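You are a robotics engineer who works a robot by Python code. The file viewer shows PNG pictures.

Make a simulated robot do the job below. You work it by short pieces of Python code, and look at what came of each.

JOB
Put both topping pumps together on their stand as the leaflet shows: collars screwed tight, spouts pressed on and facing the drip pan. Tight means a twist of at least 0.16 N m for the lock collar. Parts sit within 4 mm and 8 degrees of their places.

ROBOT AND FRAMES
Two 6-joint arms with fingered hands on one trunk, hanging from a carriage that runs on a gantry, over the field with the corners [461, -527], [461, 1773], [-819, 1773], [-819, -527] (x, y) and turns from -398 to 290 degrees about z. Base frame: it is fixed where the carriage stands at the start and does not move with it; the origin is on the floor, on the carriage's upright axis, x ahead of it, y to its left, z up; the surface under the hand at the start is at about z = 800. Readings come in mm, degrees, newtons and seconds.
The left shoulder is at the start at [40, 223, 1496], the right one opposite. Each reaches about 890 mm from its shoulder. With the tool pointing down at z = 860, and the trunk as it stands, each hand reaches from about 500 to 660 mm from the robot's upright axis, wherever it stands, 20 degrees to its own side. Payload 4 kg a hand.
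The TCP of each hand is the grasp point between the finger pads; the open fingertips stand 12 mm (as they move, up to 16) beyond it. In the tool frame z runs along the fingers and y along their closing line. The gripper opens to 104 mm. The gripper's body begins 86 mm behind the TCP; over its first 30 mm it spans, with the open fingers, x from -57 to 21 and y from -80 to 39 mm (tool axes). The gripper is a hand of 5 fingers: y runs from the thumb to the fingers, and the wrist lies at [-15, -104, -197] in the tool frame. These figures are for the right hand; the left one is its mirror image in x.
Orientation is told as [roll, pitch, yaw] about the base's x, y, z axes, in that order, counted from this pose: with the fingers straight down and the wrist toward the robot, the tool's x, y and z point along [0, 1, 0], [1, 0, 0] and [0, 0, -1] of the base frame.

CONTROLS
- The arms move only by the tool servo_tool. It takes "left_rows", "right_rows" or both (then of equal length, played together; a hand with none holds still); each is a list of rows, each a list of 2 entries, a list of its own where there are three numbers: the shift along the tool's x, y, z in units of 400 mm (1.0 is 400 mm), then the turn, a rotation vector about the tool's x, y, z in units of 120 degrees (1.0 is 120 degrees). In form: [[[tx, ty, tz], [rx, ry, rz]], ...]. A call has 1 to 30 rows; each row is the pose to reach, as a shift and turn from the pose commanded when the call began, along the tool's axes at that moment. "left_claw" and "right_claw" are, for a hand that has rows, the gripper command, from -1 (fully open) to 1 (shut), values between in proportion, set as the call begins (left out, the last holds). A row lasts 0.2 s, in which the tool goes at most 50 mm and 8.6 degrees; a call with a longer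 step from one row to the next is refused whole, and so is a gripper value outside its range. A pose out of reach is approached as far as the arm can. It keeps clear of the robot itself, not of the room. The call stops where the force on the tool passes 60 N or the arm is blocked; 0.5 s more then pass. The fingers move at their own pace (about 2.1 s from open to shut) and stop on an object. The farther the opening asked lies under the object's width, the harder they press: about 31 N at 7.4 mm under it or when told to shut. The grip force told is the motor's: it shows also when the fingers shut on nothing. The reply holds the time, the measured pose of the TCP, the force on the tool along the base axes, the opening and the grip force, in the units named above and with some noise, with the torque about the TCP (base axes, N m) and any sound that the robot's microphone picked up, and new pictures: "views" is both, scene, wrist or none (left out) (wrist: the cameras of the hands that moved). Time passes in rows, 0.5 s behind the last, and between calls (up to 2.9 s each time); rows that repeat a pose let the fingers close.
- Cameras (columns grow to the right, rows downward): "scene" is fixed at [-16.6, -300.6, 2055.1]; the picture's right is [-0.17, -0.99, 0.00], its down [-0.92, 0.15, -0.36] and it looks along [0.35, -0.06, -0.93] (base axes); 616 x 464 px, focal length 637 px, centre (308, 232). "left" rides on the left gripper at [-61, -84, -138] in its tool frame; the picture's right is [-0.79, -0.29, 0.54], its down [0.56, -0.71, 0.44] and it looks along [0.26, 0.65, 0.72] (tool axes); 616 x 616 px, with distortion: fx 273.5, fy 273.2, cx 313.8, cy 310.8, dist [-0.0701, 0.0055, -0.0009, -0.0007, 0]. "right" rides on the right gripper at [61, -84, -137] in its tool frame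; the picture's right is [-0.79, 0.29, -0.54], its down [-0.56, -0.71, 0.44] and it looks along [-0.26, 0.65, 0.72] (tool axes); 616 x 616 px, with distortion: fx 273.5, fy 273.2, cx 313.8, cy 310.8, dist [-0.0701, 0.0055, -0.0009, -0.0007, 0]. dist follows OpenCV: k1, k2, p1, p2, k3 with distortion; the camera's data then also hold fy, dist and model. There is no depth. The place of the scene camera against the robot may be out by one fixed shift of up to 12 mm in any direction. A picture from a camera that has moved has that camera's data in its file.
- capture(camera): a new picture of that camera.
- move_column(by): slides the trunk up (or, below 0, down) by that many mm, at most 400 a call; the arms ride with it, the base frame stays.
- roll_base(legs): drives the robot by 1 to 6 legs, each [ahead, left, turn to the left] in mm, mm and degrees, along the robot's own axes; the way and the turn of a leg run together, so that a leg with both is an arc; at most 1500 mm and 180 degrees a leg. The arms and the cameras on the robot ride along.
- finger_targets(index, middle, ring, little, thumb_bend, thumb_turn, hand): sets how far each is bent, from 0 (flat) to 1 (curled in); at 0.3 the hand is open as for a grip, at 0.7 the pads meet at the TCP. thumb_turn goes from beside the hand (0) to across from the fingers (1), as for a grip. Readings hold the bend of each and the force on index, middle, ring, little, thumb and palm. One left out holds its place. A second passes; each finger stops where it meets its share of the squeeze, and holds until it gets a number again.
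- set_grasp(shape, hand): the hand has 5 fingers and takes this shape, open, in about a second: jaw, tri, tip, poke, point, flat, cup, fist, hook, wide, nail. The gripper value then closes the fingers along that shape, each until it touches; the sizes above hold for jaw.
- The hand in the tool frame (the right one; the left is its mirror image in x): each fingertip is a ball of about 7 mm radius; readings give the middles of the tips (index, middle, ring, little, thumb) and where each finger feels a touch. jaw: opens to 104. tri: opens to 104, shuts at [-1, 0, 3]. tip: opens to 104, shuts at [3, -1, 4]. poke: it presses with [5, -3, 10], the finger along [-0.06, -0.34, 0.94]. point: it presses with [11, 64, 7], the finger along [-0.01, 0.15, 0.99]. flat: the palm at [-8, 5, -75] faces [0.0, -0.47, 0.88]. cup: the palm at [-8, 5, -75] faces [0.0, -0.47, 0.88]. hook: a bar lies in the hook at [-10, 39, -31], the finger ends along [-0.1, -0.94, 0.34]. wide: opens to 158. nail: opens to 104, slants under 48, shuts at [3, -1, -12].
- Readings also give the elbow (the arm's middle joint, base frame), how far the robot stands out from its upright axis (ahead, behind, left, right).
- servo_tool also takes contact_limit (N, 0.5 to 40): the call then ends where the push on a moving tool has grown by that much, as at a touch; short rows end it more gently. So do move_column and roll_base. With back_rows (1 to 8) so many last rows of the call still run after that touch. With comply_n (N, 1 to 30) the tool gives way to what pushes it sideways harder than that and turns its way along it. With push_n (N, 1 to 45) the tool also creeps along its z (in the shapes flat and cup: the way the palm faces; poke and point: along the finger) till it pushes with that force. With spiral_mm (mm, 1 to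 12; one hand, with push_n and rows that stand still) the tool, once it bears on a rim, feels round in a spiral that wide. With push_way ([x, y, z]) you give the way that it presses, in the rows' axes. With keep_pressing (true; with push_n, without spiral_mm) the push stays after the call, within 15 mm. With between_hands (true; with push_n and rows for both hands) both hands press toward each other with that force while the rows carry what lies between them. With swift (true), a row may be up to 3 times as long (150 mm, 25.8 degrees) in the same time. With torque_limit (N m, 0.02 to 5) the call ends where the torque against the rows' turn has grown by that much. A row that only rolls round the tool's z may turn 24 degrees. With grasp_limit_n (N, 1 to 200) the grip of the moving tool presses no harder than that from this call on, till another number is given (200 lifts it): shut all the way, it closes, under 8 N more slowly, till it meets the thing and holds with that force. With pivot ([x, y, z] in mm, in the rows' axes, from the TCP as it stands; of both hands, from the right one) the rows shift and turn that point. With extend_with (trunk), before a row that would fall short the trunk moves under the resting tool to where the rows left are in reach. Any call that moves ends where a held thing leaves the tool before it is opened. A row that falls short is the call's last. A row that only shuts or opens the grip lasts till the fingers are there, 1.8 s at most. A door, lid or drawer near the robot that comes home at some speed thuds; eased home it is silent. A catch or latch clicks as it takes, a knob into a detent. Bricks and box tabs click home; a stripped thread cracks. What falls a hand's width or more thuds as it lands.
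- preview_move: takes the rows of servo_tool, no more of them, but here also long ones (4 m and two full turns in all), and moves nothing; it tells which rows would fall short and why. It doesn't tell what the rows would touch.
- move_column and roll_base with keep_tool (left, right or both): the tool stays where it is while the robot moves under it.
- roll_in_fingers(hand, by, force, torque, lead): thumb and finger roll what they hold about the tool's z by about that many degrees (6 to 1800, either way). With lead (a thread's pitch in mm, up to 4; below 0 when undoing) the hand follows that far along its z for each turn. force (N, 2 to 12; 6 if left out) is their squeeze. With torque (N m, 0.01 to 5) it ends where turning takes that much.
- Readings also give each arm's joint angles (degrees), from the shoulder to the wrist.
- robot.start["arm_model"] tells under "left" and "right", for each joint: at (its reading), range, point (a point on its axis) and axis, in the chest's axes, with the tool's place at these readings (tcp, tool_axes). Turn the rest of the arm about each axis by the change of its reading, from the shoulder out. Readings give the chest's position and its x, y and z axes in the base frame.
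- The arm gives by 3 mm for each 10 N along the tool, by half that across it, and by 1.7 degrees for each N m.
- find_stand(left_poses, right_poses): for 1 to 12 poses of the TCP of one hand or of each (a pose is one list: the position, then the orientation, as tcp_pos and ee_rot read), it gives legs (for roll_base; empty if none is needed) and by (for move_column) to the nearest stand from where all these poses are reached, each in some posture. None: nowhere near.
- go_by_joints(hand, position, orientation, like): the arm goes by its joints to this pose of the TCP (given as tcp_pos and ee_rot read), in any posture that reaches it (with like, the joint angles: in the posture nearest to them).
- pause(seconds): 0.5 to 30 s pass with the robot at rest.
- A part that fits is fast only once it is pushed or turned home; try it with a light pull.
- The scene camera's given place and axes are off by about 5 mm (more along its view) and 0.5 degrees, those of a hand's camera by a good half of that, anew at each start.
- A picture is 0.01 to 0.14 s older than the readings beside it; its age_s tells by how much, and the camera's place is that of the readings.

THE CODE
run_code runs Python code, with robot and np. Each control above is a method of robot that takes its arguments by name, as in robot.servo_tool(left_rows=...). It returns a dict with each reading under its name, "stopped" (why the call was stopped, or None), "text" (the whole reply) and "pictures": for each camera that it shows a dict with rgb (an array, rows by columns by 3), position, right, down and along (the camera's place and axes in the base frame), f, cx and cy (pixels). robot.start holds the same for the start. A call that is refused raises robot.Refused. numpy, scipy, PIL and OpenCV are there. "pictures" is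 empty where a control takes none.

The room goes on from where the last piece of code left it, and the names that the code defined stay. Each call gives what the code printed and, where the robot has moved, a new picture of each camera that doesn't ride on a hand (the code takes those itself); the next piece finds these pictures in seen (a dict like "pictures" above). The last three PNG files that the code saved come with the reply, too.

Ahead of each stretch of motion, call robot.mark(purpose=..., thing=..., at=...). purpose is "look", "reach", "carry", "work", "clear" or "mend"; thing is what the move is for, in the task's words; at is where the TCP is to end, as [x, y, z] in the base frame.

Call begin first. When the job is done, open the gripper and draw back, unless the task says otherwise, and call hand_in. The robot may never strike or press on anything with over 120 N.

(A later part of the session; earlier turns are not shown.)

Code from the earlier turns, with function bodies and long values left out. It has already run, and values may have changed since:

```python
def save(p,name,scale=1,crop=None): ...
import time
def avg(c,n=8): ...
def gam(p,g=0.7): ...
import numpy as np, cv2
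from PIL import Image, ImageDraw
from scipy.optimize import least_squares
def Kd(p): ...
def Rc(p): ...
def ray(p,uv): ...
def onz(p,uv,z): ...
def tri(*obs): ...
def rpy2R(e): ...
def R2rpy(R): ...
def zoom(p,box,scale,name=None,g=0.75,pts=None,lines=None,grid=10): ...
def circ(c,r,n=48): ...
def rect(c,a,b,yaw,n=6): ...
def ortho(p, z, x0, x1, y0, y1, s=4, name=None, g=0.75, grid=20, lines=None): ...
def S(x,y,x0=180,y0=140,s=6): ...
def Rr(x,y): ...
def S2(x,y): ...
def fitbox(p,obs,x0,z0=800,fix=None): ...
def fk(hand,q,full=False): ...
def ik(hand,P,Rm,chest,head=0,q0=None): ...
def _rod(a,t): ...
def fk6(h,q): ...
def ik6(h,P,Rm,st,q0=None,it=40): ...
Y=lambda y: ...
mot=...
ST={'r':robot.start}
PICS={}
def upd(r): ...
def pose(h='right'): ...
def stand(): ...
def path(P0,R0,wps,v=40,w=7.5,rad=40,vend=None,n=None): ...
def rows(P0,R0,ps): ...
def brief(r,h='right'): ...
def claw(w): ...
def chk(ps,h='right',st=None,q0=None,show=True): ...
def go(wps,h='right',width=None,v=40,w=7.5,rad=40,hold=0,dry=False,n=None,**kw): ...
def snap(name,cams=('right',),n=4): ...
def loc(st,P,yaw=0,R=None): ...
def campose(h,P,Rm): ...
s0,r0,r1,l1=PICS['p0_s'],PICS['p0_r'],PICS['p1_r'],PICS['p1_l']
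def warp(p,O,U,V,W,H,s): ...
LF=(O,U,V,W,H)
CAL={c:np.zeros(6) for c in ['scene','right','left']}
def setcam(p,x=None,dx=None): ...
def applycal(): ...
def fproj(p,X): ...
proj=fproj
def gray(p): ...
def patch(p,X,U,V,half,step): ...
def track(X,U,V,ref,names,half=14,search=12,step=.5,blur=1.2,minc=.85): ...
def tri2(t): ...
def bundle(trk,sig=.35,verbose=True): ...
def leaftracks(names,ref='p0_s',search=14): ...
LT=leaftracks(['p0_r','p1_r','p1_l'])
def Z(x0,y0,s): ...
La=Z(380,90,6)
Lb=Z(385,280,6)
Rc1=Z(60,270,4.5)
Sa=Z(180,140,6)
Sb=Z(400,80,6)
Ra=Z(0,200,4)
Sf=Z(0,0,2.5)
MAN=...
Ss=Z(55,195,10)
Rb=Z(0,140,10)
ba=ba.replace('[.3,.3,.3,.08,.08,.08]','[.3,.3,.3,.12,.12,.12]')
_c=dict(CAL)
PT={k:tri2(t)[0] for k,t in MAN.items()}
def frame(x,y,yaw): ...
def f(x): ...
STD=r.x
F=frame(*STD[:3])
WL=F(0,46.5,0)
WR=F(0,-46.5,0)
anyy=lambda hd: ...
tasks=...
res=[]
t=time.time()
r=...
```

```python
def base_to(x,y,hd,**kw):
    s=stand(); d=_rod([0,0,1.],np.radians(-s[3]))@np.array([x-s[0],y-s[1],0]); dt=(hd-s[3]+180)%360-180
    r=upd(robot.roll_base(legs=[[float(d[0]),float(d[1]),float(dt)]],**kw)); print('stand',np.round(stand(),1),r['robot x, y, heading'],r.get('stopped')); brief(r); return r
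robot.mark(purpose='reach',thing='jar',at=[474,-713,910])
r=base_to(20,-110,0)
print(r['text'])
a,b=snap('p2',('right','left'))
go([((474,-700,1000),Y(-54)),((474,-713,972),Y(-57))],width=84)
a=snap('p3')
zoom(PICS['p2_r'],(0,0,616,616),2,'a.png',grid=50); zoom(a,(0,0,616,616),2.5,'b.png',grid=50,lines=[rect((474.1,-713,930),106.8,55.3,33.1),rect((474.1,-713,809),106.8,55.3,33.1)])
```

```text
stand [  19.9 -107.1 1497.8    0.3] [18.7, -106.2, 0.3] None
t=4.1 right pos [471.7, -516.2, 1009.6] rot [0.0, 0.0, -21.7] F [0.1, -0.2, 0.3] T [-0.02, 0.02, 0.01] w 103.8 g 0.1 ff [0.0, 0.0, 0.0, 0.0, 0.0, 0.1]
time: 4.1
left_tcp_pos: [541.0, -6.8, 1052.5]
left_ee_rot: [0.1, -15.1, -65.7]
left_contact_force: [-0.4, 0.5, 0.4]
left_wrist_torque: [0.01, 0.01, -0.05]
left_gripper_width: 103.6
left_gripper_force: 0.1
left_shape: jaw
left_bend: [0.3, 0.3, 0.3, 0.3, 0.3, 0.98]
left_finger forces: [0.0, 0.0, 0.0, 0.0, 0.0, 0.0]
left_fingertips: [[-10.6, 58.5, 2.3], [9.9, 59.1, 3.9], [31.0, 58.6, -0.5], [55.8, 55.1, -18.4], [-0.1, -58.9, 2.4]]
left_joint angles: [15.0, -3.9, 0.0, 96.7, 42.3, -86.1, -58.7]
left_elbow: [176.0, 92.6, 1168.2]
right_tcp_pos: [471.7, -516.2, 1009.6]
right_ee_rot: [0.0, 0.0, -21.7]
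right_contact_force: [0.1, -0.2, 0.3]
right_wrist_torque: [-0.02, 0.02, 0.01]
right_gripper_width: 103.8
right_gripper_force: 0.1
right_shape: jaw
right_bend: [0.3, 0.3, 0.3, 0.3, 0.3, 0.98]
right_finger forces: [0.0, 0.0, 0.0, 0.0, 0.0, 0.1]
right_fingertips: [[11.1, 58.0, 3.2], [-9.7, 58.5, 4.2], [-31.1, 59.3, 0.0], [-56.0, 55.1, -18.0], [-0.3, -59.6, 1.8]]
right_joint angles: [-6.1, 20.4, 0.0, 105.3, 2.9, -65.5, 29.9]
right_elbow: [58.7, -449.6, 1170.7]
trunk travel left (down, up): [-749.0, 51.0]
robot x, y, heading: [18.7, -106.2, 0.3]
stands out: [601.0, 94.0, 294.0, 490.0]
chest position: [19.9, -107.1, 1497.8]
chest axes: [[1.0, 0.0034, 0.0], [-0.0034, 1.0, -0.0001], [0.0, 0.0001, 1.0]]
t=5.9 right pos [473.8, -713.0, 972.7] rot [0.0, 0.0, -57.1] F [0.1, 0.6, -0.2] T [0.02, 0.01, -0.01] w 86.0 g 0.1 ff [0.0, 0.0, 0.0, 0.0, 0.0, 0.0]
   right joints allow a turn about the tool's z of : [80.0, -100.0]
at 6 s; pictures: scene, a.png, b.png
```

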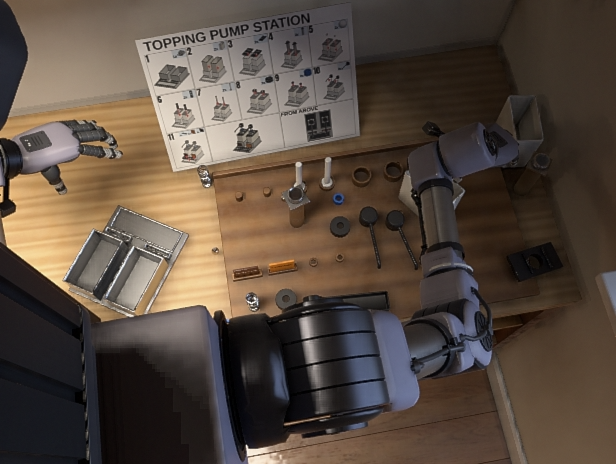

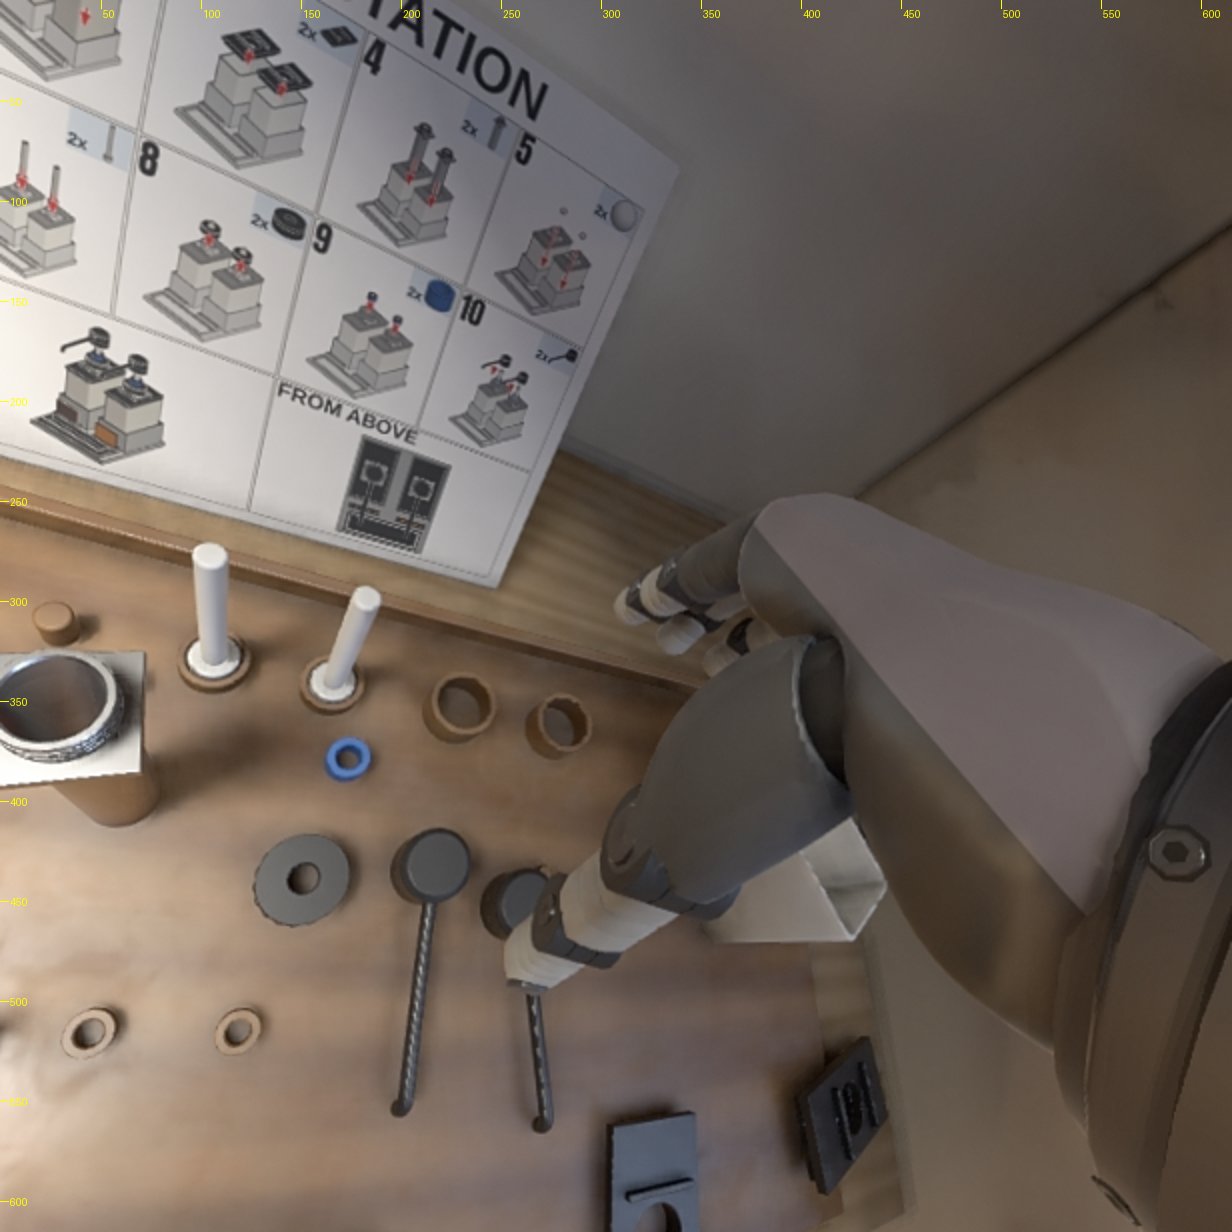

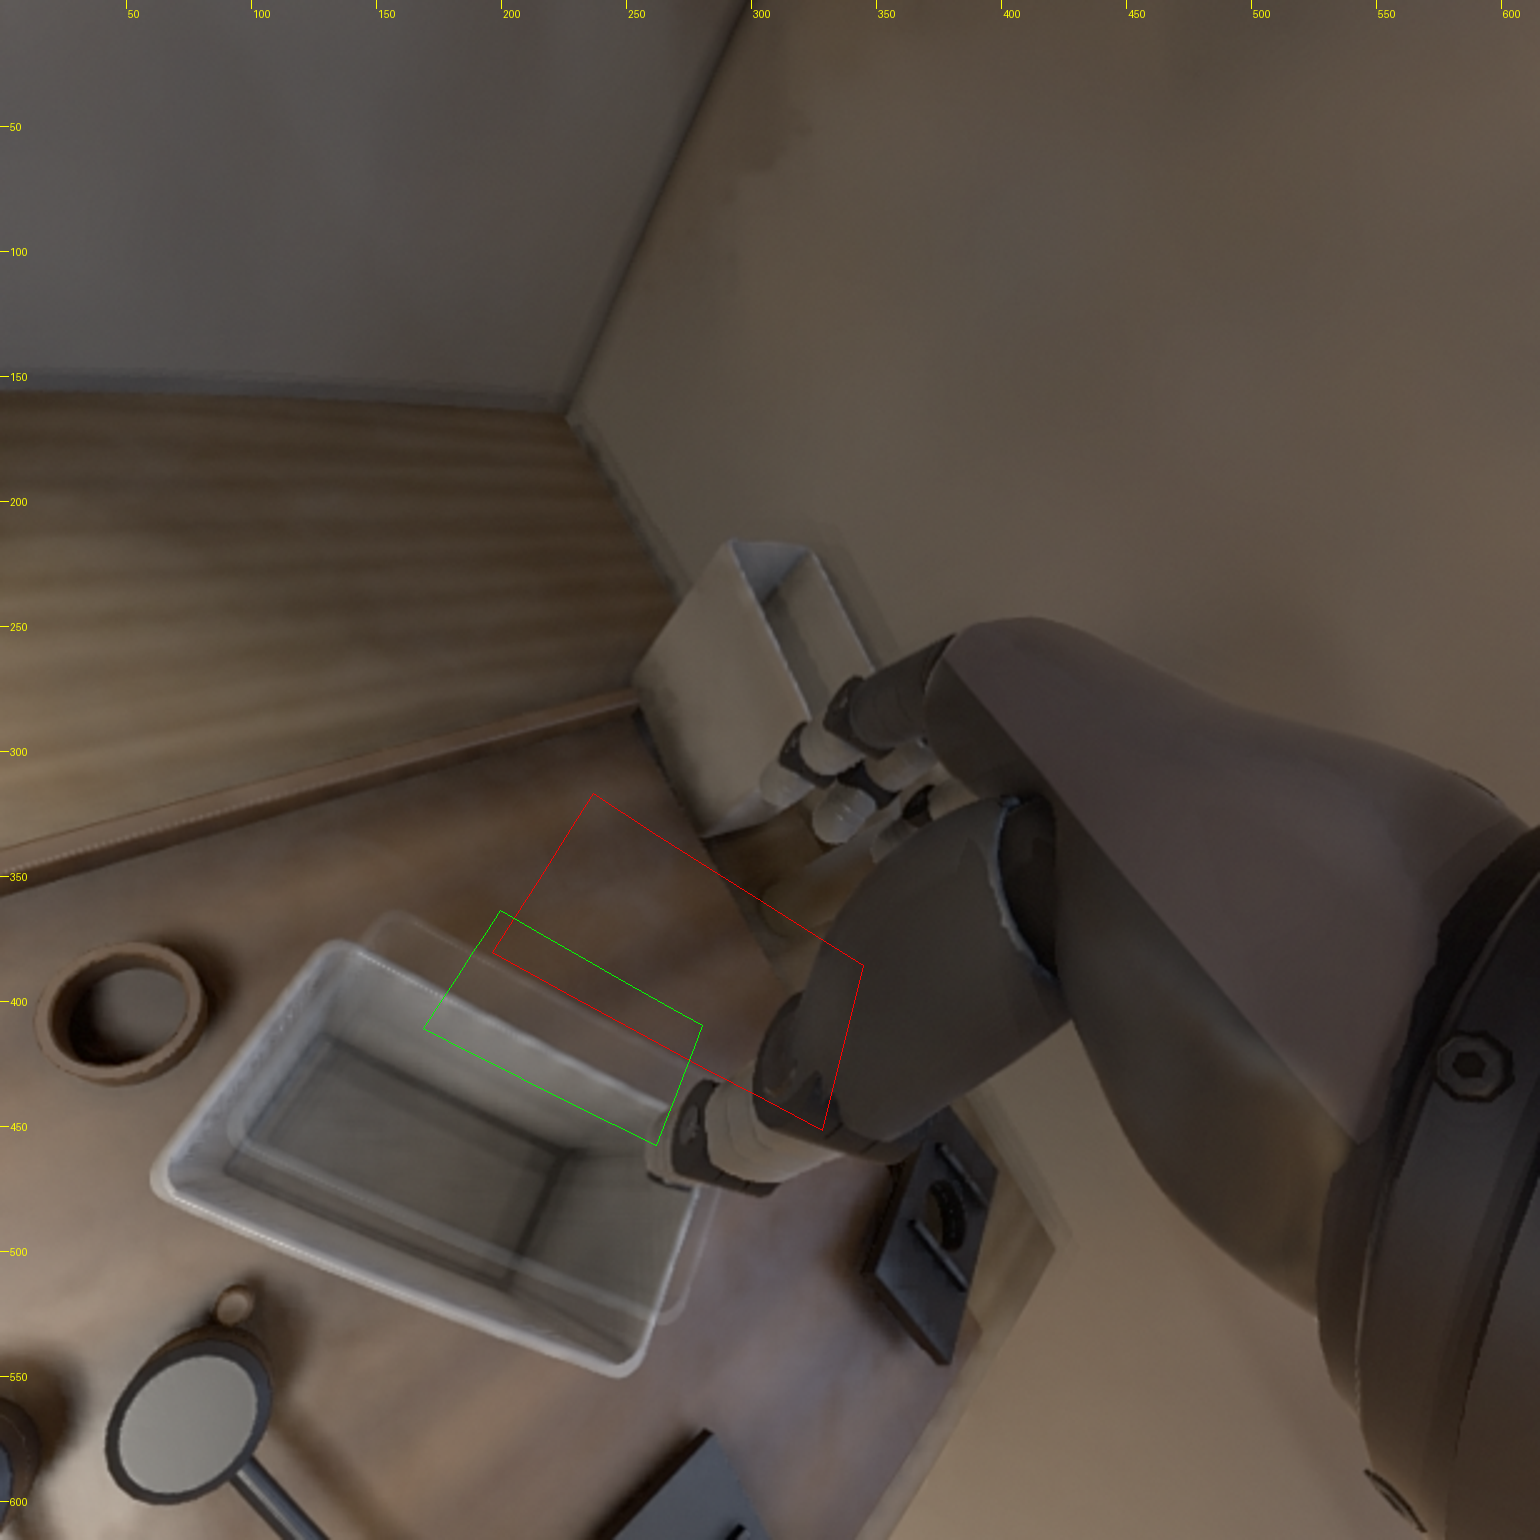

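```python
print(ST['r']['text'])
a,s,l=snap('p3',('right','scene','left')); applycal()
zoom(a,(0,0,616,616),2.5,'b.png',grid=50,lines=[rect((474.1,-713,930),106.8,55.3,33.1),rect((474.1,-713,809),106.8,55.3,33.1)])
zoom(s,(300,80,600,340),5,'a.png',grid=20); zoom(l,(300,60,616,330),4.5,'c.png',grid=20)
```

```text
time: 5.9
left_tcp_pos: [540.2, -6.8, 1052.8]
left_ee_rot: [0.1, -15.1, -65.7]
left_contact_force: [0.0, -0.9, 0.6]
left_wrist_torque: [-0.04, 0.03, -0.02]
left_gripper_width: 103.6
left_gripper_force: 0.1
left_shape: jaw
left_bend: [0.3, 0.3, 0.3, 0.3, 0.3, 0.98]
left_finger forces: [0.0, 0.0, 0.0, 0.0, 0.1, 0.1]
left_fingertips: [[-10.6, 58.5, 2.3], [9.9, 59.1, 3.9], [31.0, 58.6, -0.5], [55.8, 55.1, -18.4], [-0.1, -58.9, 2.4]]
left_joint angles: [14.9, -3.9, 0.0, 96.7, 42.3, -86.1, -58.7]
left_elbow: [177.0, 92.9, 1169.7]
right_tcp_pos: [473.8, -713.0, 972.7]
right_ee_rot: [0.0, 0.0, -57.1]
right_contact_force: [0.1, 0.6, -0.2]
right_wrist_torque: [0.02, 0.01, -0.01]
right_gripper_width: 86.0
right_gripper_force: 0.1
right_shape: jaw
right_bend: [0.37, 0.38, 0.37, 0.41, 0.37, 0.98]
right_finger forces: [0.0, 0.0, 0.0, 0.0, 0.0, 0.0]
right_fingertips: [[10.1, 49.5, 3.5], [-9.7, 49.2, 4.3], [-30.2, 50.0, 0.3], [-52.1, 44.3, -13.8], [0.2, -50.8, 2.9]]
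right_joint angles: [4.2, 33.0, 0.0, 74.0, 1.5, -58.7, 60.1]
right_elbow: [111.7, -515.9, 1211.4]
right joints allow a turn about the tool's z of: [80.0, -100.0]
trunk travel left (down, up): [-749.0, 51.0]
robot x, y, heading: [18.8, -106.7, 0.3]
stands out: [601.0, 94.0, 294.0, 683.0]
chest position: [19.9, -107.6, 1497.8]
chest axes: [[1.0, 0.0033, -0.0001], [-0.0033, 1.0, -0.0001], [0.0001, 0.0001, 1.0]]
at 6 s; pictures: b.png, a.png, c.png
```

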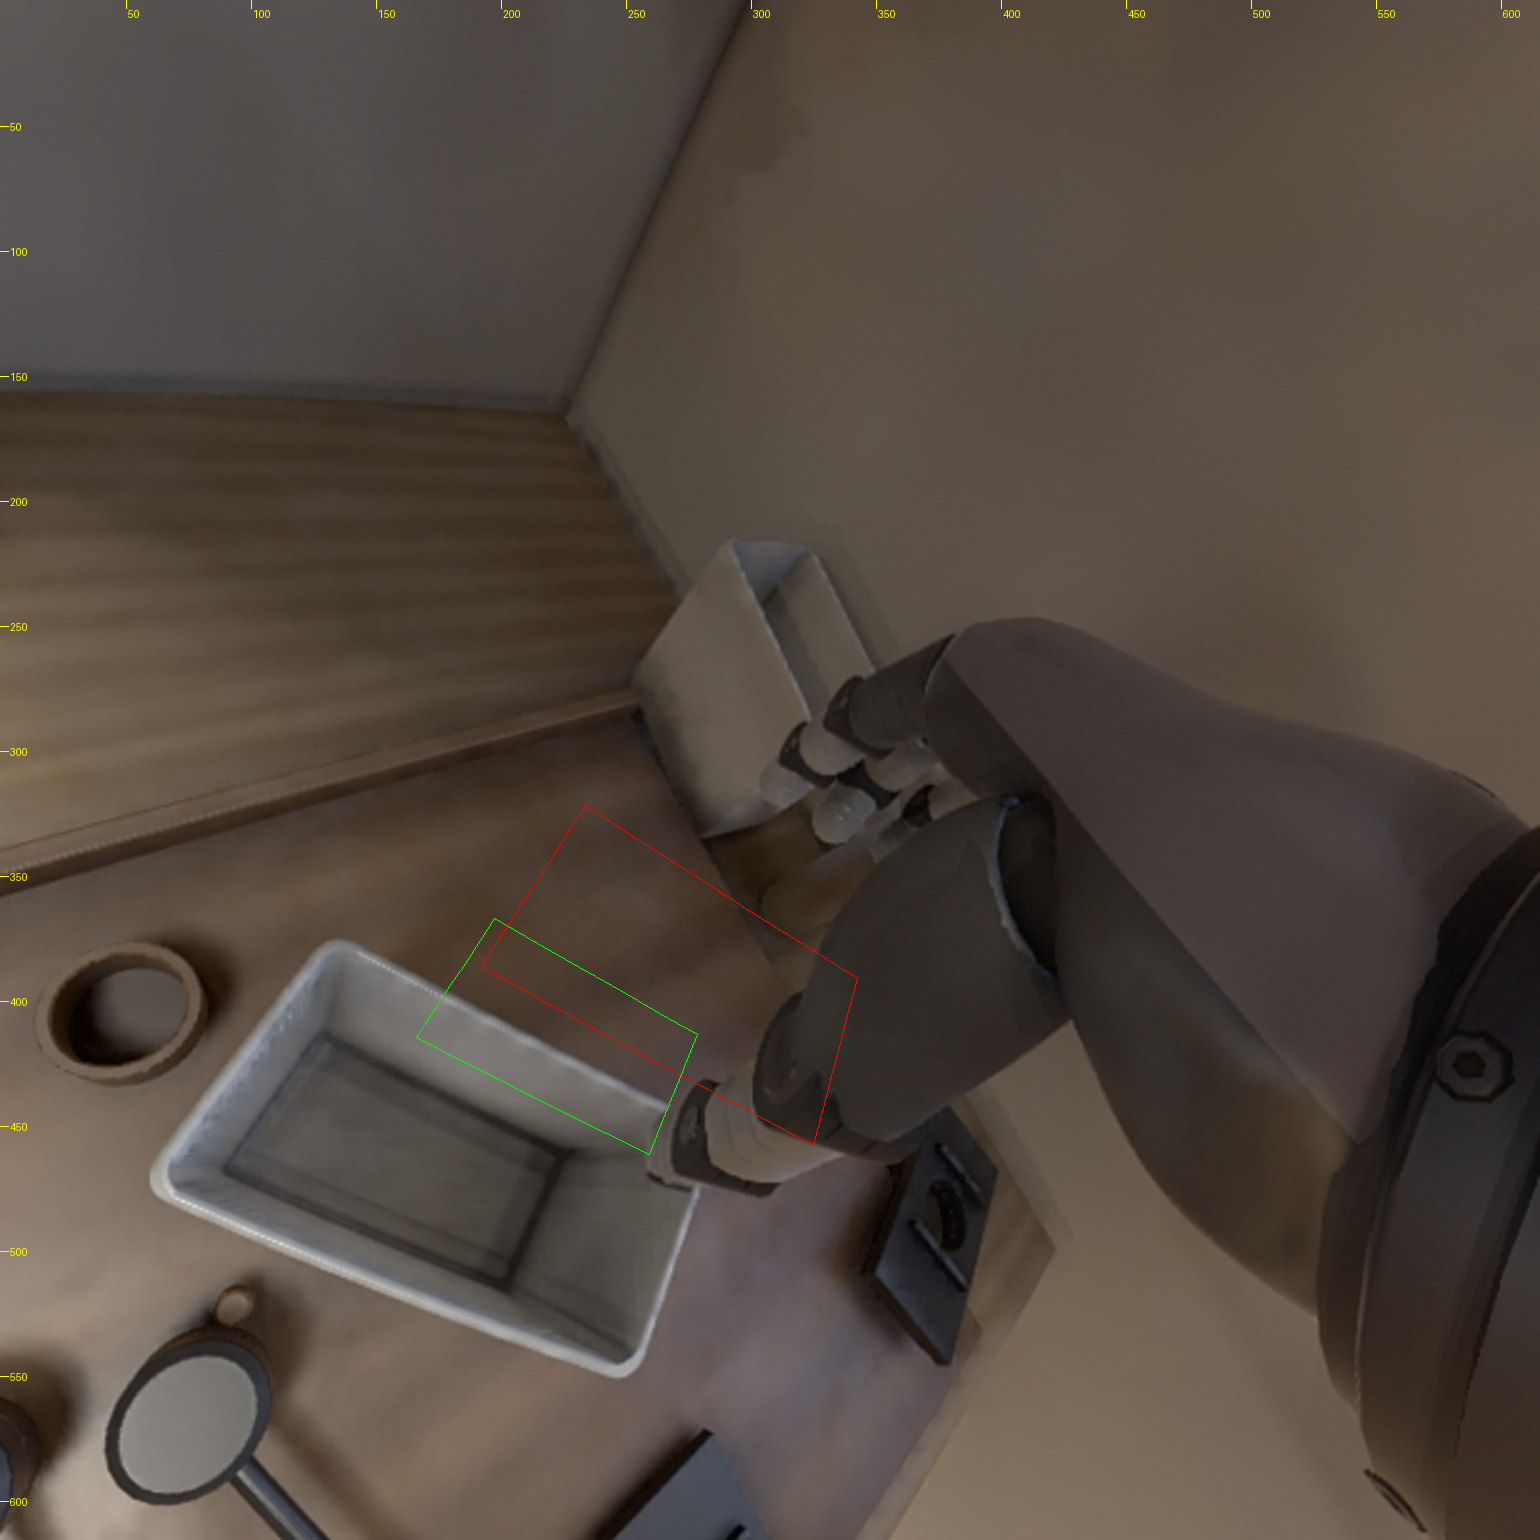

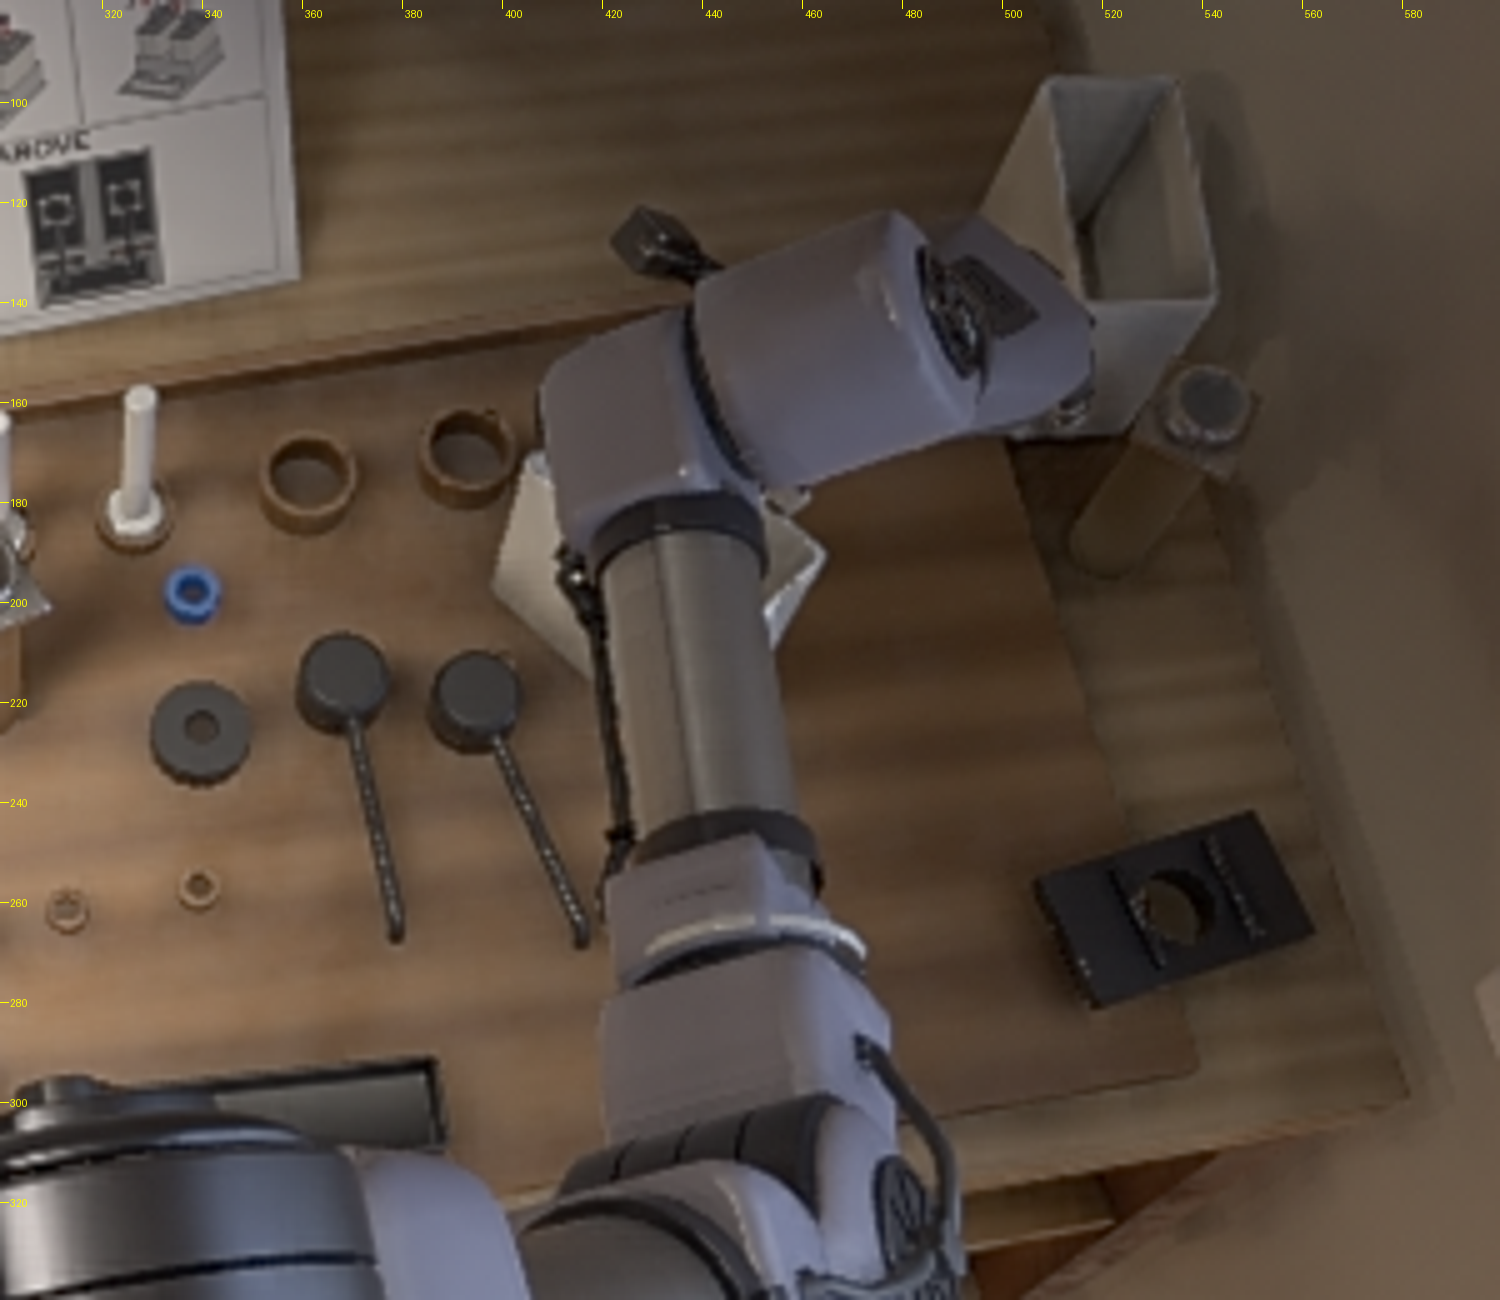

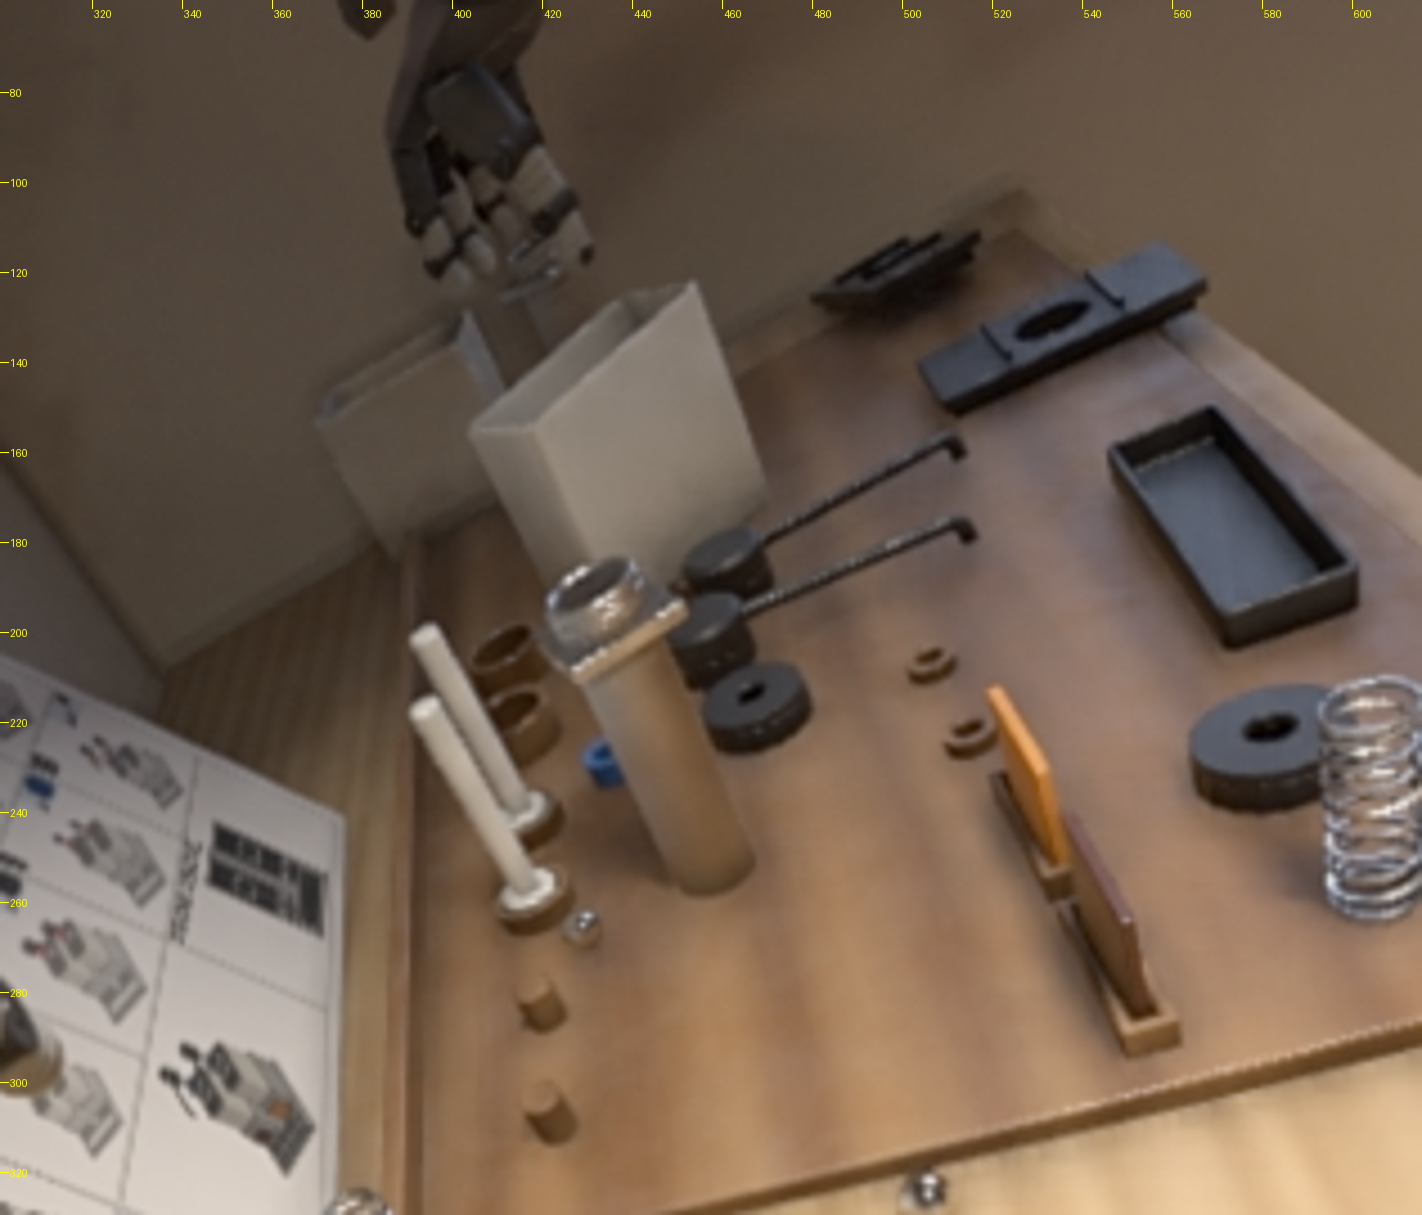

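```python
ef = r'''
from scipy.ndimage import map_coordinates
def seg(a,b,n=12,trim=.08):
    a=np.array(a,float); b=np.array(b,float); return a+np.linspace(trim,1-trim,n)[:,None]*(b-a)
def arc(c,r,a0=0,a1=360,n=36,R=None):
    t=np.radians(np.linspace(a0,a1,n)); P=np.c_[r*np.cos(t),r*np.sin(t),0*t]
    return np.array(c,float)+(P if R is None else P@R.T)
def edgefit(model,x0,prior=None,ranges=(5,3,2,1.5),thr=.012,verbose=True,sig=.4):
    # model(x) -> list of (picname, Nx3 curve, polarity or 0)
    x=np.array(x0,float); x0=x.copy(); prior=np.full(len(x),20.) if prior is None else np.array(prior,float)
    for rg in ranges:
        obs=[]
        for n,C,pol in model(x):
            p=PICS[n]; uv=proj(p,C); t=np.gradient(uv,axis=0); t/=np.linalg.norm(t,axis=1)[:,None]+1e-9; nr=np.c_[-t[:,1],t[:,0]]
            s=np.arange(-rg-.5,rg+.51,.125); G=0
            if 'lg' not in p: p['lg']=np.sqrt(p['f32']/255.)
            for off in (-1,0,1):
                Q=uv[:,None,:]+s[None,:,None]*nr[:,None,:]+off*t[:,None,:]
                G=G+np.stack([map_coordinates(p['lg'][...,c],[Q[...,1],Q[...,0]],order=3,mode='nearest',prefilter=False) for c in range(3)],-1)/3
            D=(G[:,8:]-G[:,:-8]); ss=s[4:-4]
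            D=np.linalg.norm(D,axis=2)/1.73*((np.sign(D.mean(2))==pol) if pol else 1)
            Dw=D*np.exp(-.5*(ss/(rg*1.2))**2)
            k=Dw.argmax(1)
            for _ in range(10):
                ii=np.arange(len(k)); kl=np.maximum(k-1,0); kr=np.minimum(k+1,len(ss)-1)
                k=np.where(D[ii,kr]>D[ii,k],kr,np.where(D[ii,kl]>D[ii,k],kl,k))
            ok=(D[np.arange(len(k)),k]>thr)&(k>0)&(k<len(ss)-1)&(uv.min(1)>2)&(uv[:,0]<p['f32'].shape[1]-3)&(uv[:,1]<p['f32'].shape[0]-3)
            obs.append((uv+ss[k][:,None]*nr,nr,ok))
        def f(x):
            return np.concatenate([(((proj(PICS[n],C)-o)*nr).sum(1)/sig)[ok] for (n,C,_),(o,nr,ok) in zip(model(x),obs)])
        def g(x):
            e=f(x); return np.r_[np.sign(e)*np.sqrt(2*np.log1p(e*e/2)),(x-x0)/prior]
        r=least_squares(g,x,diff_step=None,x_scale=np.minimum(prior,1)); x=r.x
    e=f(x)*sig; sd=np.sqrt(np.diag(np.linalg.inv(r.jac.T@r.jac)))
    if verbose:
        with np.printoptions(precision=2): print('fit',x,'sd',sd,'n',len(e),'med %.2f'%np.median(np.abs(e)),'inl %.2f'%np.mean(np.abs(e)<.7))
    return x
def show(model,x,name,scale=None,pad=25,g=.7,extra=None,size=760):
    M=model(x); names=sorted({m[0] for m in M}); ims=[]
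    for n in names:
        p=PICS[n]; Cs=[m[1] for m in M if m[0]==n]; uv=proj(p,np.concatenate(Cs)); uv=uv[uv[:,0]>-900]; H,W=p['f32'].shape[:2]
        box=(max(0,uv[:,0].min()-pad),max(0,uv[:,1].min()-pad),min(W,uv[:,0].max()+pad),min(H,uv[:,1].max()+pad))
        sc=scale or max(1,min(14,int(size/max(box[2]-box[0],box[3]-box[1]))))
        im=zoom(p,box,sc,g=g,grid=20); d=ImageDraw.Draw(im); x0,y0=int(box[0]),int(box[1])
        for Cc,col in [(Cs,(255,0,0)),(extra or [],(0,255,0))]:
            for C in Cc:
                for u,v in proj(p,np.array(C).reshape(-1,3)):
                    X=(u-x0+.5)*sc; Y_=(v-y0+.5)*sc; d.rectangle([X-1,Y_-1,X+1,Y_+1],fill=col)
        d.text((30,25),'%s x0=%d y0=%d s=%d'%(n,x0,y0,sc),fill=(255,255,255)); ims.append(im)
    mosaic(ims,name)
def mosaic(ims,name,cols=2):
    rws=[ims[i:i+cols] for i in range(0,len(ims),cols)]
    W=max(sum(i.width for i in r) for r in rws); H=sum(max(i.height for i in r) for r in rws); out=Image.new('RGB',(W,H)); y=0
    for r in rws:
        x=0
        for i in r: out.paste(i,(x,y)); x+=i.width
        y+=max(i.height for i in r)
    out.save(name)
'''
open('ef.py','w').write(ef); exec(ef)
mot=mot.replace("PICS[name+'_'+c[0]]=q; out.append(q)","PICS[name+'_'+c[0]]=q; out.append(q); setcam(q)").replace("for c in cams:\n","robot.capture(camera=cams[0])\n    for c in cams:\n")
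_s,_p=ST,PICS; open('mot.py','w').write(mot); exec(mot); ST,PICS=_s,_p
# refit leaflet plane from tracks
XL=np.array([tri2(t)[0] for t in LT if len(t)>2]); c=XL.mean(0); n=np.linalg.svd(XL-c)[2][2]; print('plane rms',np.std((XL-c)@n))
O,U,V,W,H=LF; O=O-((O-c)@n)*n; U=U-(U@n)*n; U/=np.linalg.norm(U); V=V-(V@n)*n-(V@U)*U; V/=np.linalg.norm(V); LF=(O,U,V,W,H)
LN=['p0_r','p1_r','p1_l','p2_r','p2_l']
LT=leaftracks(LN,search=5); print(len(LT),[sum(n in t for t in LT) for n in LN])
R2=Z(0,0,2); R3=Z(0,0,2.5); L3=Z(300,60,4.5); S3=Z(300,80,5)
MAN['pl1'].update(p2_r=R2(210,556),p3_l=L3(424,710)); MAN['pl2'].update(p2_r=R2(366,598),p3_l=L3(426,635))
MAN['col2'].update(p2_r=R2(303,878),p3_l=L3(752,692)); MAN['col1'].update(p3_l=L3(1270,728)); MAN['blue2'].update(p2_r=R2(348,757),p0_s=S3(193,591))
MAN['lid1h'].update(p3_l=L3(1053,320)); MAN['pan_a'].update(p3_l=L3(1110,447)); MAN['pan_b'].update(p3_l=L3(1213,407))
MAN['hold2']={'p3_r':R3(120,1018),'p0_s':S3(467,448),'p2_r':R2(561,722)}
MAN['sp2']={'p3_r':R3(187,1428),'p0_s':S3(477,691)}
MAN['j2a']={'p3_r':R3(730,540),'p0_s':S3(1047,76),'p3_l':L3(314,421)}
MAN['j2b']={'p3_r':R3(810,547),'p0_s':S3(1175,75)}
MAN['lid2a']={'p3_r':R3(948,1363),'p0_s':S3(1315,932)}
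MAN['lid2b']={'p3_r':R3(872,1270),'p0_s':S3(1100,1006)}
X=bundle(LT+list(MAN.values()))
for k in ['pl1','pl2','col2','blue2','hold2','sp2','j2a','j2b','lid2a','lid2b','lid1h']: print(k,*tri2(MAN[k]))
r3=PICS['p3_r']
print(onz(r3,R3(333,936),930),onz(r3,R3(143,1188),930),onz(r3,R3(634,1383),930))
```

```text
plane rms 1.1285965741304707
95 [88, 75, 70, 55, 62]
scene [ 6.19  1.2  -6.06  0.28  0.09 -0.47] sd [2.77 3.37 2.6  0.15 0.13 0.12]
right [ 1.74 -4.39  1.21  0.02  0.06  0.27] sd [1.35 1.33 1.47 0.13 0.12 0.14]
left [ 1.08  2.36  0.74  0.07 -0.18  0.02] sd [1.73 1.89 1.73 0.13 0.14 0.15]
  p0_r 106 med 0.06 max 1.09 [-0.14 -0.02  0.1  -0.04 -0.08 -0.12]
  p0_s 126 med 0.08 max 1.88 [ 0.  0. -0.  0.  0. -0.]
  p1_l 91 med 0.09 max 0.84 [ 0.04  0.03  0.04 -0.06 -0.07 -0.08]
  p1_r 87 med 0.06 max 0.48 [ 0.35  0.03 -0.23  0.    0.05  0.25]
  p2_l 62 med 0.05 max 0.28 [-0.    0.05 -0.04  0.06 -0.02  0.05]
  p2_r 60 med 0.06 max 0.41 [-0.21 -0.05  0.12  0.01  0.07  0.03]
  p3_l 8 med 0.10 max 0.42 [-0.02 -0.04  0.01  0.01  0.06  0.03]
  p3_r 6 med 0.16 max 74.06 [ 0.03 -0.03  0.03  0.03 -0.02 -0.12]
pl1 [ 550.9 -381.4  923.9] [0.39, 0.43, 0.18, 0.36, 0.46]
pl2 [ 550.6 -441.4  923.9] [0.37, 0.43, 0.62, 0.38, 0.12]
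col2 [ 445.1 -449.3  827.1] [0.36, 0.58, 0.24, 0.21, 0.13, 0.24]
blue2 [ 508.9 -457.9  822.4] [0.26, 0.39, 0.48, 0.25]
hold2 [ 550.4 -584.7  829.4] [0.75, 0.56, 0.6]
sp2 [ 437.5 -563.1  837.8] [0.98, 0.27]
j2a [ 634.2 -840.3  920. ] [0.21, 0.2, 0.09]
j2b [ 627.4 -894.1  917.9] [0.3, 0.18]
lid2a [ 264.7 -820.9  846.3] [38.33, 22.82]
lid2b [ 279.3 -807.9  763.8] [1.12, 0.7]
lid1h [ 267.9 -652.9  825.2] [0.28, 0.28, 0.44, 0.74, 0.13]
[ 526.1 -634.2  930. ] [ 494.6 -587.3  930. ] [ 404.  -647.3  930. ]
at 6 s; pictures: none, as the robot has not moved
```

```python
del MAN['lid2a'],MAN['lid2b']
X=bundle(LT+list(MAN.values()),verbose=False)
def jar_edges(Fj,a,b,z,which='fblr',n=14,trim=.1):
    E={'f':((a/2,b/2),(a/2,-b/2)),'r':((a/2,-b/2),(-a/2,-b/2)),'b':((-a/2,-b/2),(-a/2,b/2)),'l':((-a/2,b/2),(a/2,b/2))}
    return [seg(Fj(*E[k][0],z),Fj(*E[k][1],z),n,trim) for k in which]
def m(x):
    Fj=frame(*x[:3]); a,b,z,t,zb=x[3:8]
    E=jar_edges(Fj,a,b,z)
    o=[('p3_r',E[0],0),('p3_r',E[1][:10],0),('p3_r',E[2][6:],0),('p3_r',E[3],0)]
    Ei=jar_edges(Fj,a-2*t,b-2*t,z); o+=[('p3_r',Ei[3],0),('p3_r',Ei[2][6:],0)]
    o+=[('p3_l',E[0],0),('p3_l',E[1],0),('p3_l',E[2],0),('p3_l',seg(Fj(a/2,-b/2,z),Fj(a/2,-b/2,z-60)),0),('p3_l',seg(Fj(-a/2,b/2,z),Fj(-a/2,b/2,z-100)),0)]
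    o+=[('p3_s',seg(Fj(-a/2,-b/2,z),Fj(0,-b/2,z),6)[:3],0),('p3_s',seg(Fj(-a/2,-b/2,z),Fj(-a/2,0,z),6),0)]
    return o
x=edgefit(m,[465,-641,33.5,108,56,929,3,812],prior=[5,5,3,3,3,3,1,1]); show(m,x,'a.png'); J1=x
```

```text
fit [ 466.04 -641.08   33.7   110.2    58.08  929.62    2.33  812.  ] sd [0.06 0.06 0.09 0.17 0.11 0.19 0.07 1.  ] n 130 med 0.25 inl 0.78
at 6 s; pictures: a.png
```

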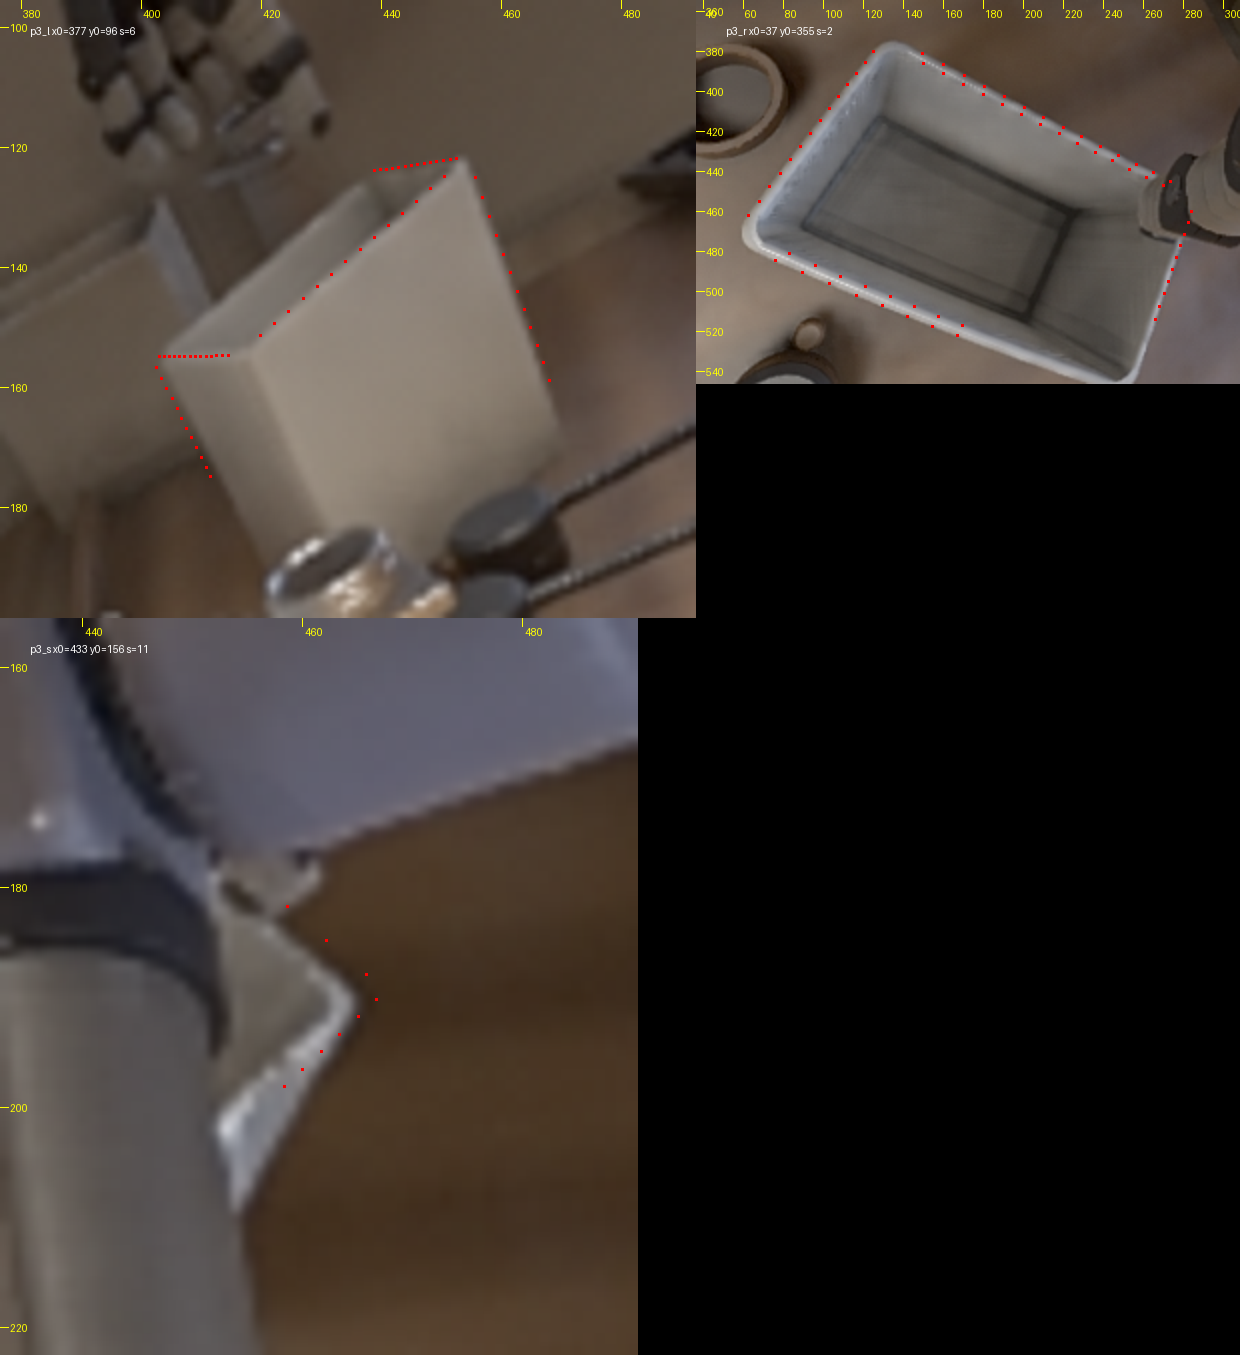

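```python
robot.mark(purpose='reach',thing='jar',at=[466,-641,908])
go([((466,-640.5,962),Y(-56.3)),((466,-640.5,908),None)],v=25,rad=20)
a,s,l=snap('p4',('right','scene','left'))
Fj=frame(*J1[:3]); Lr=[rect(Fj(0,0,J1[5]),110.2,58.1,J1[2]),rect(Fj(0,0,812),105.5,53.4,J1[2])]
zoom(a,(120,200,520,616),3.5,'b.png',grid=50,lines=Lr); zoom(l,(360,60,520,220),8,'c.png',grid=20,lines=Lr)
```

```text
t=7.9 right pos [466.0, -639.0, 908.6] rot [0.0, -0.2, -56.1] F [-0.1, 0.5, -0.3] T [0.0, 0.02, 0.0] w 85.1 g 0.0 ff [0.1, 0.0, 0.1, 0.0, 0.4, 0.1]
   right_touch : [None, None, None, None, [0.5, -40.9, -22.9]]
   right joints allow a turn about the tool's z of : [80.0, -110.0]
at 8 s; pictures: scene, b.png, c.png
```

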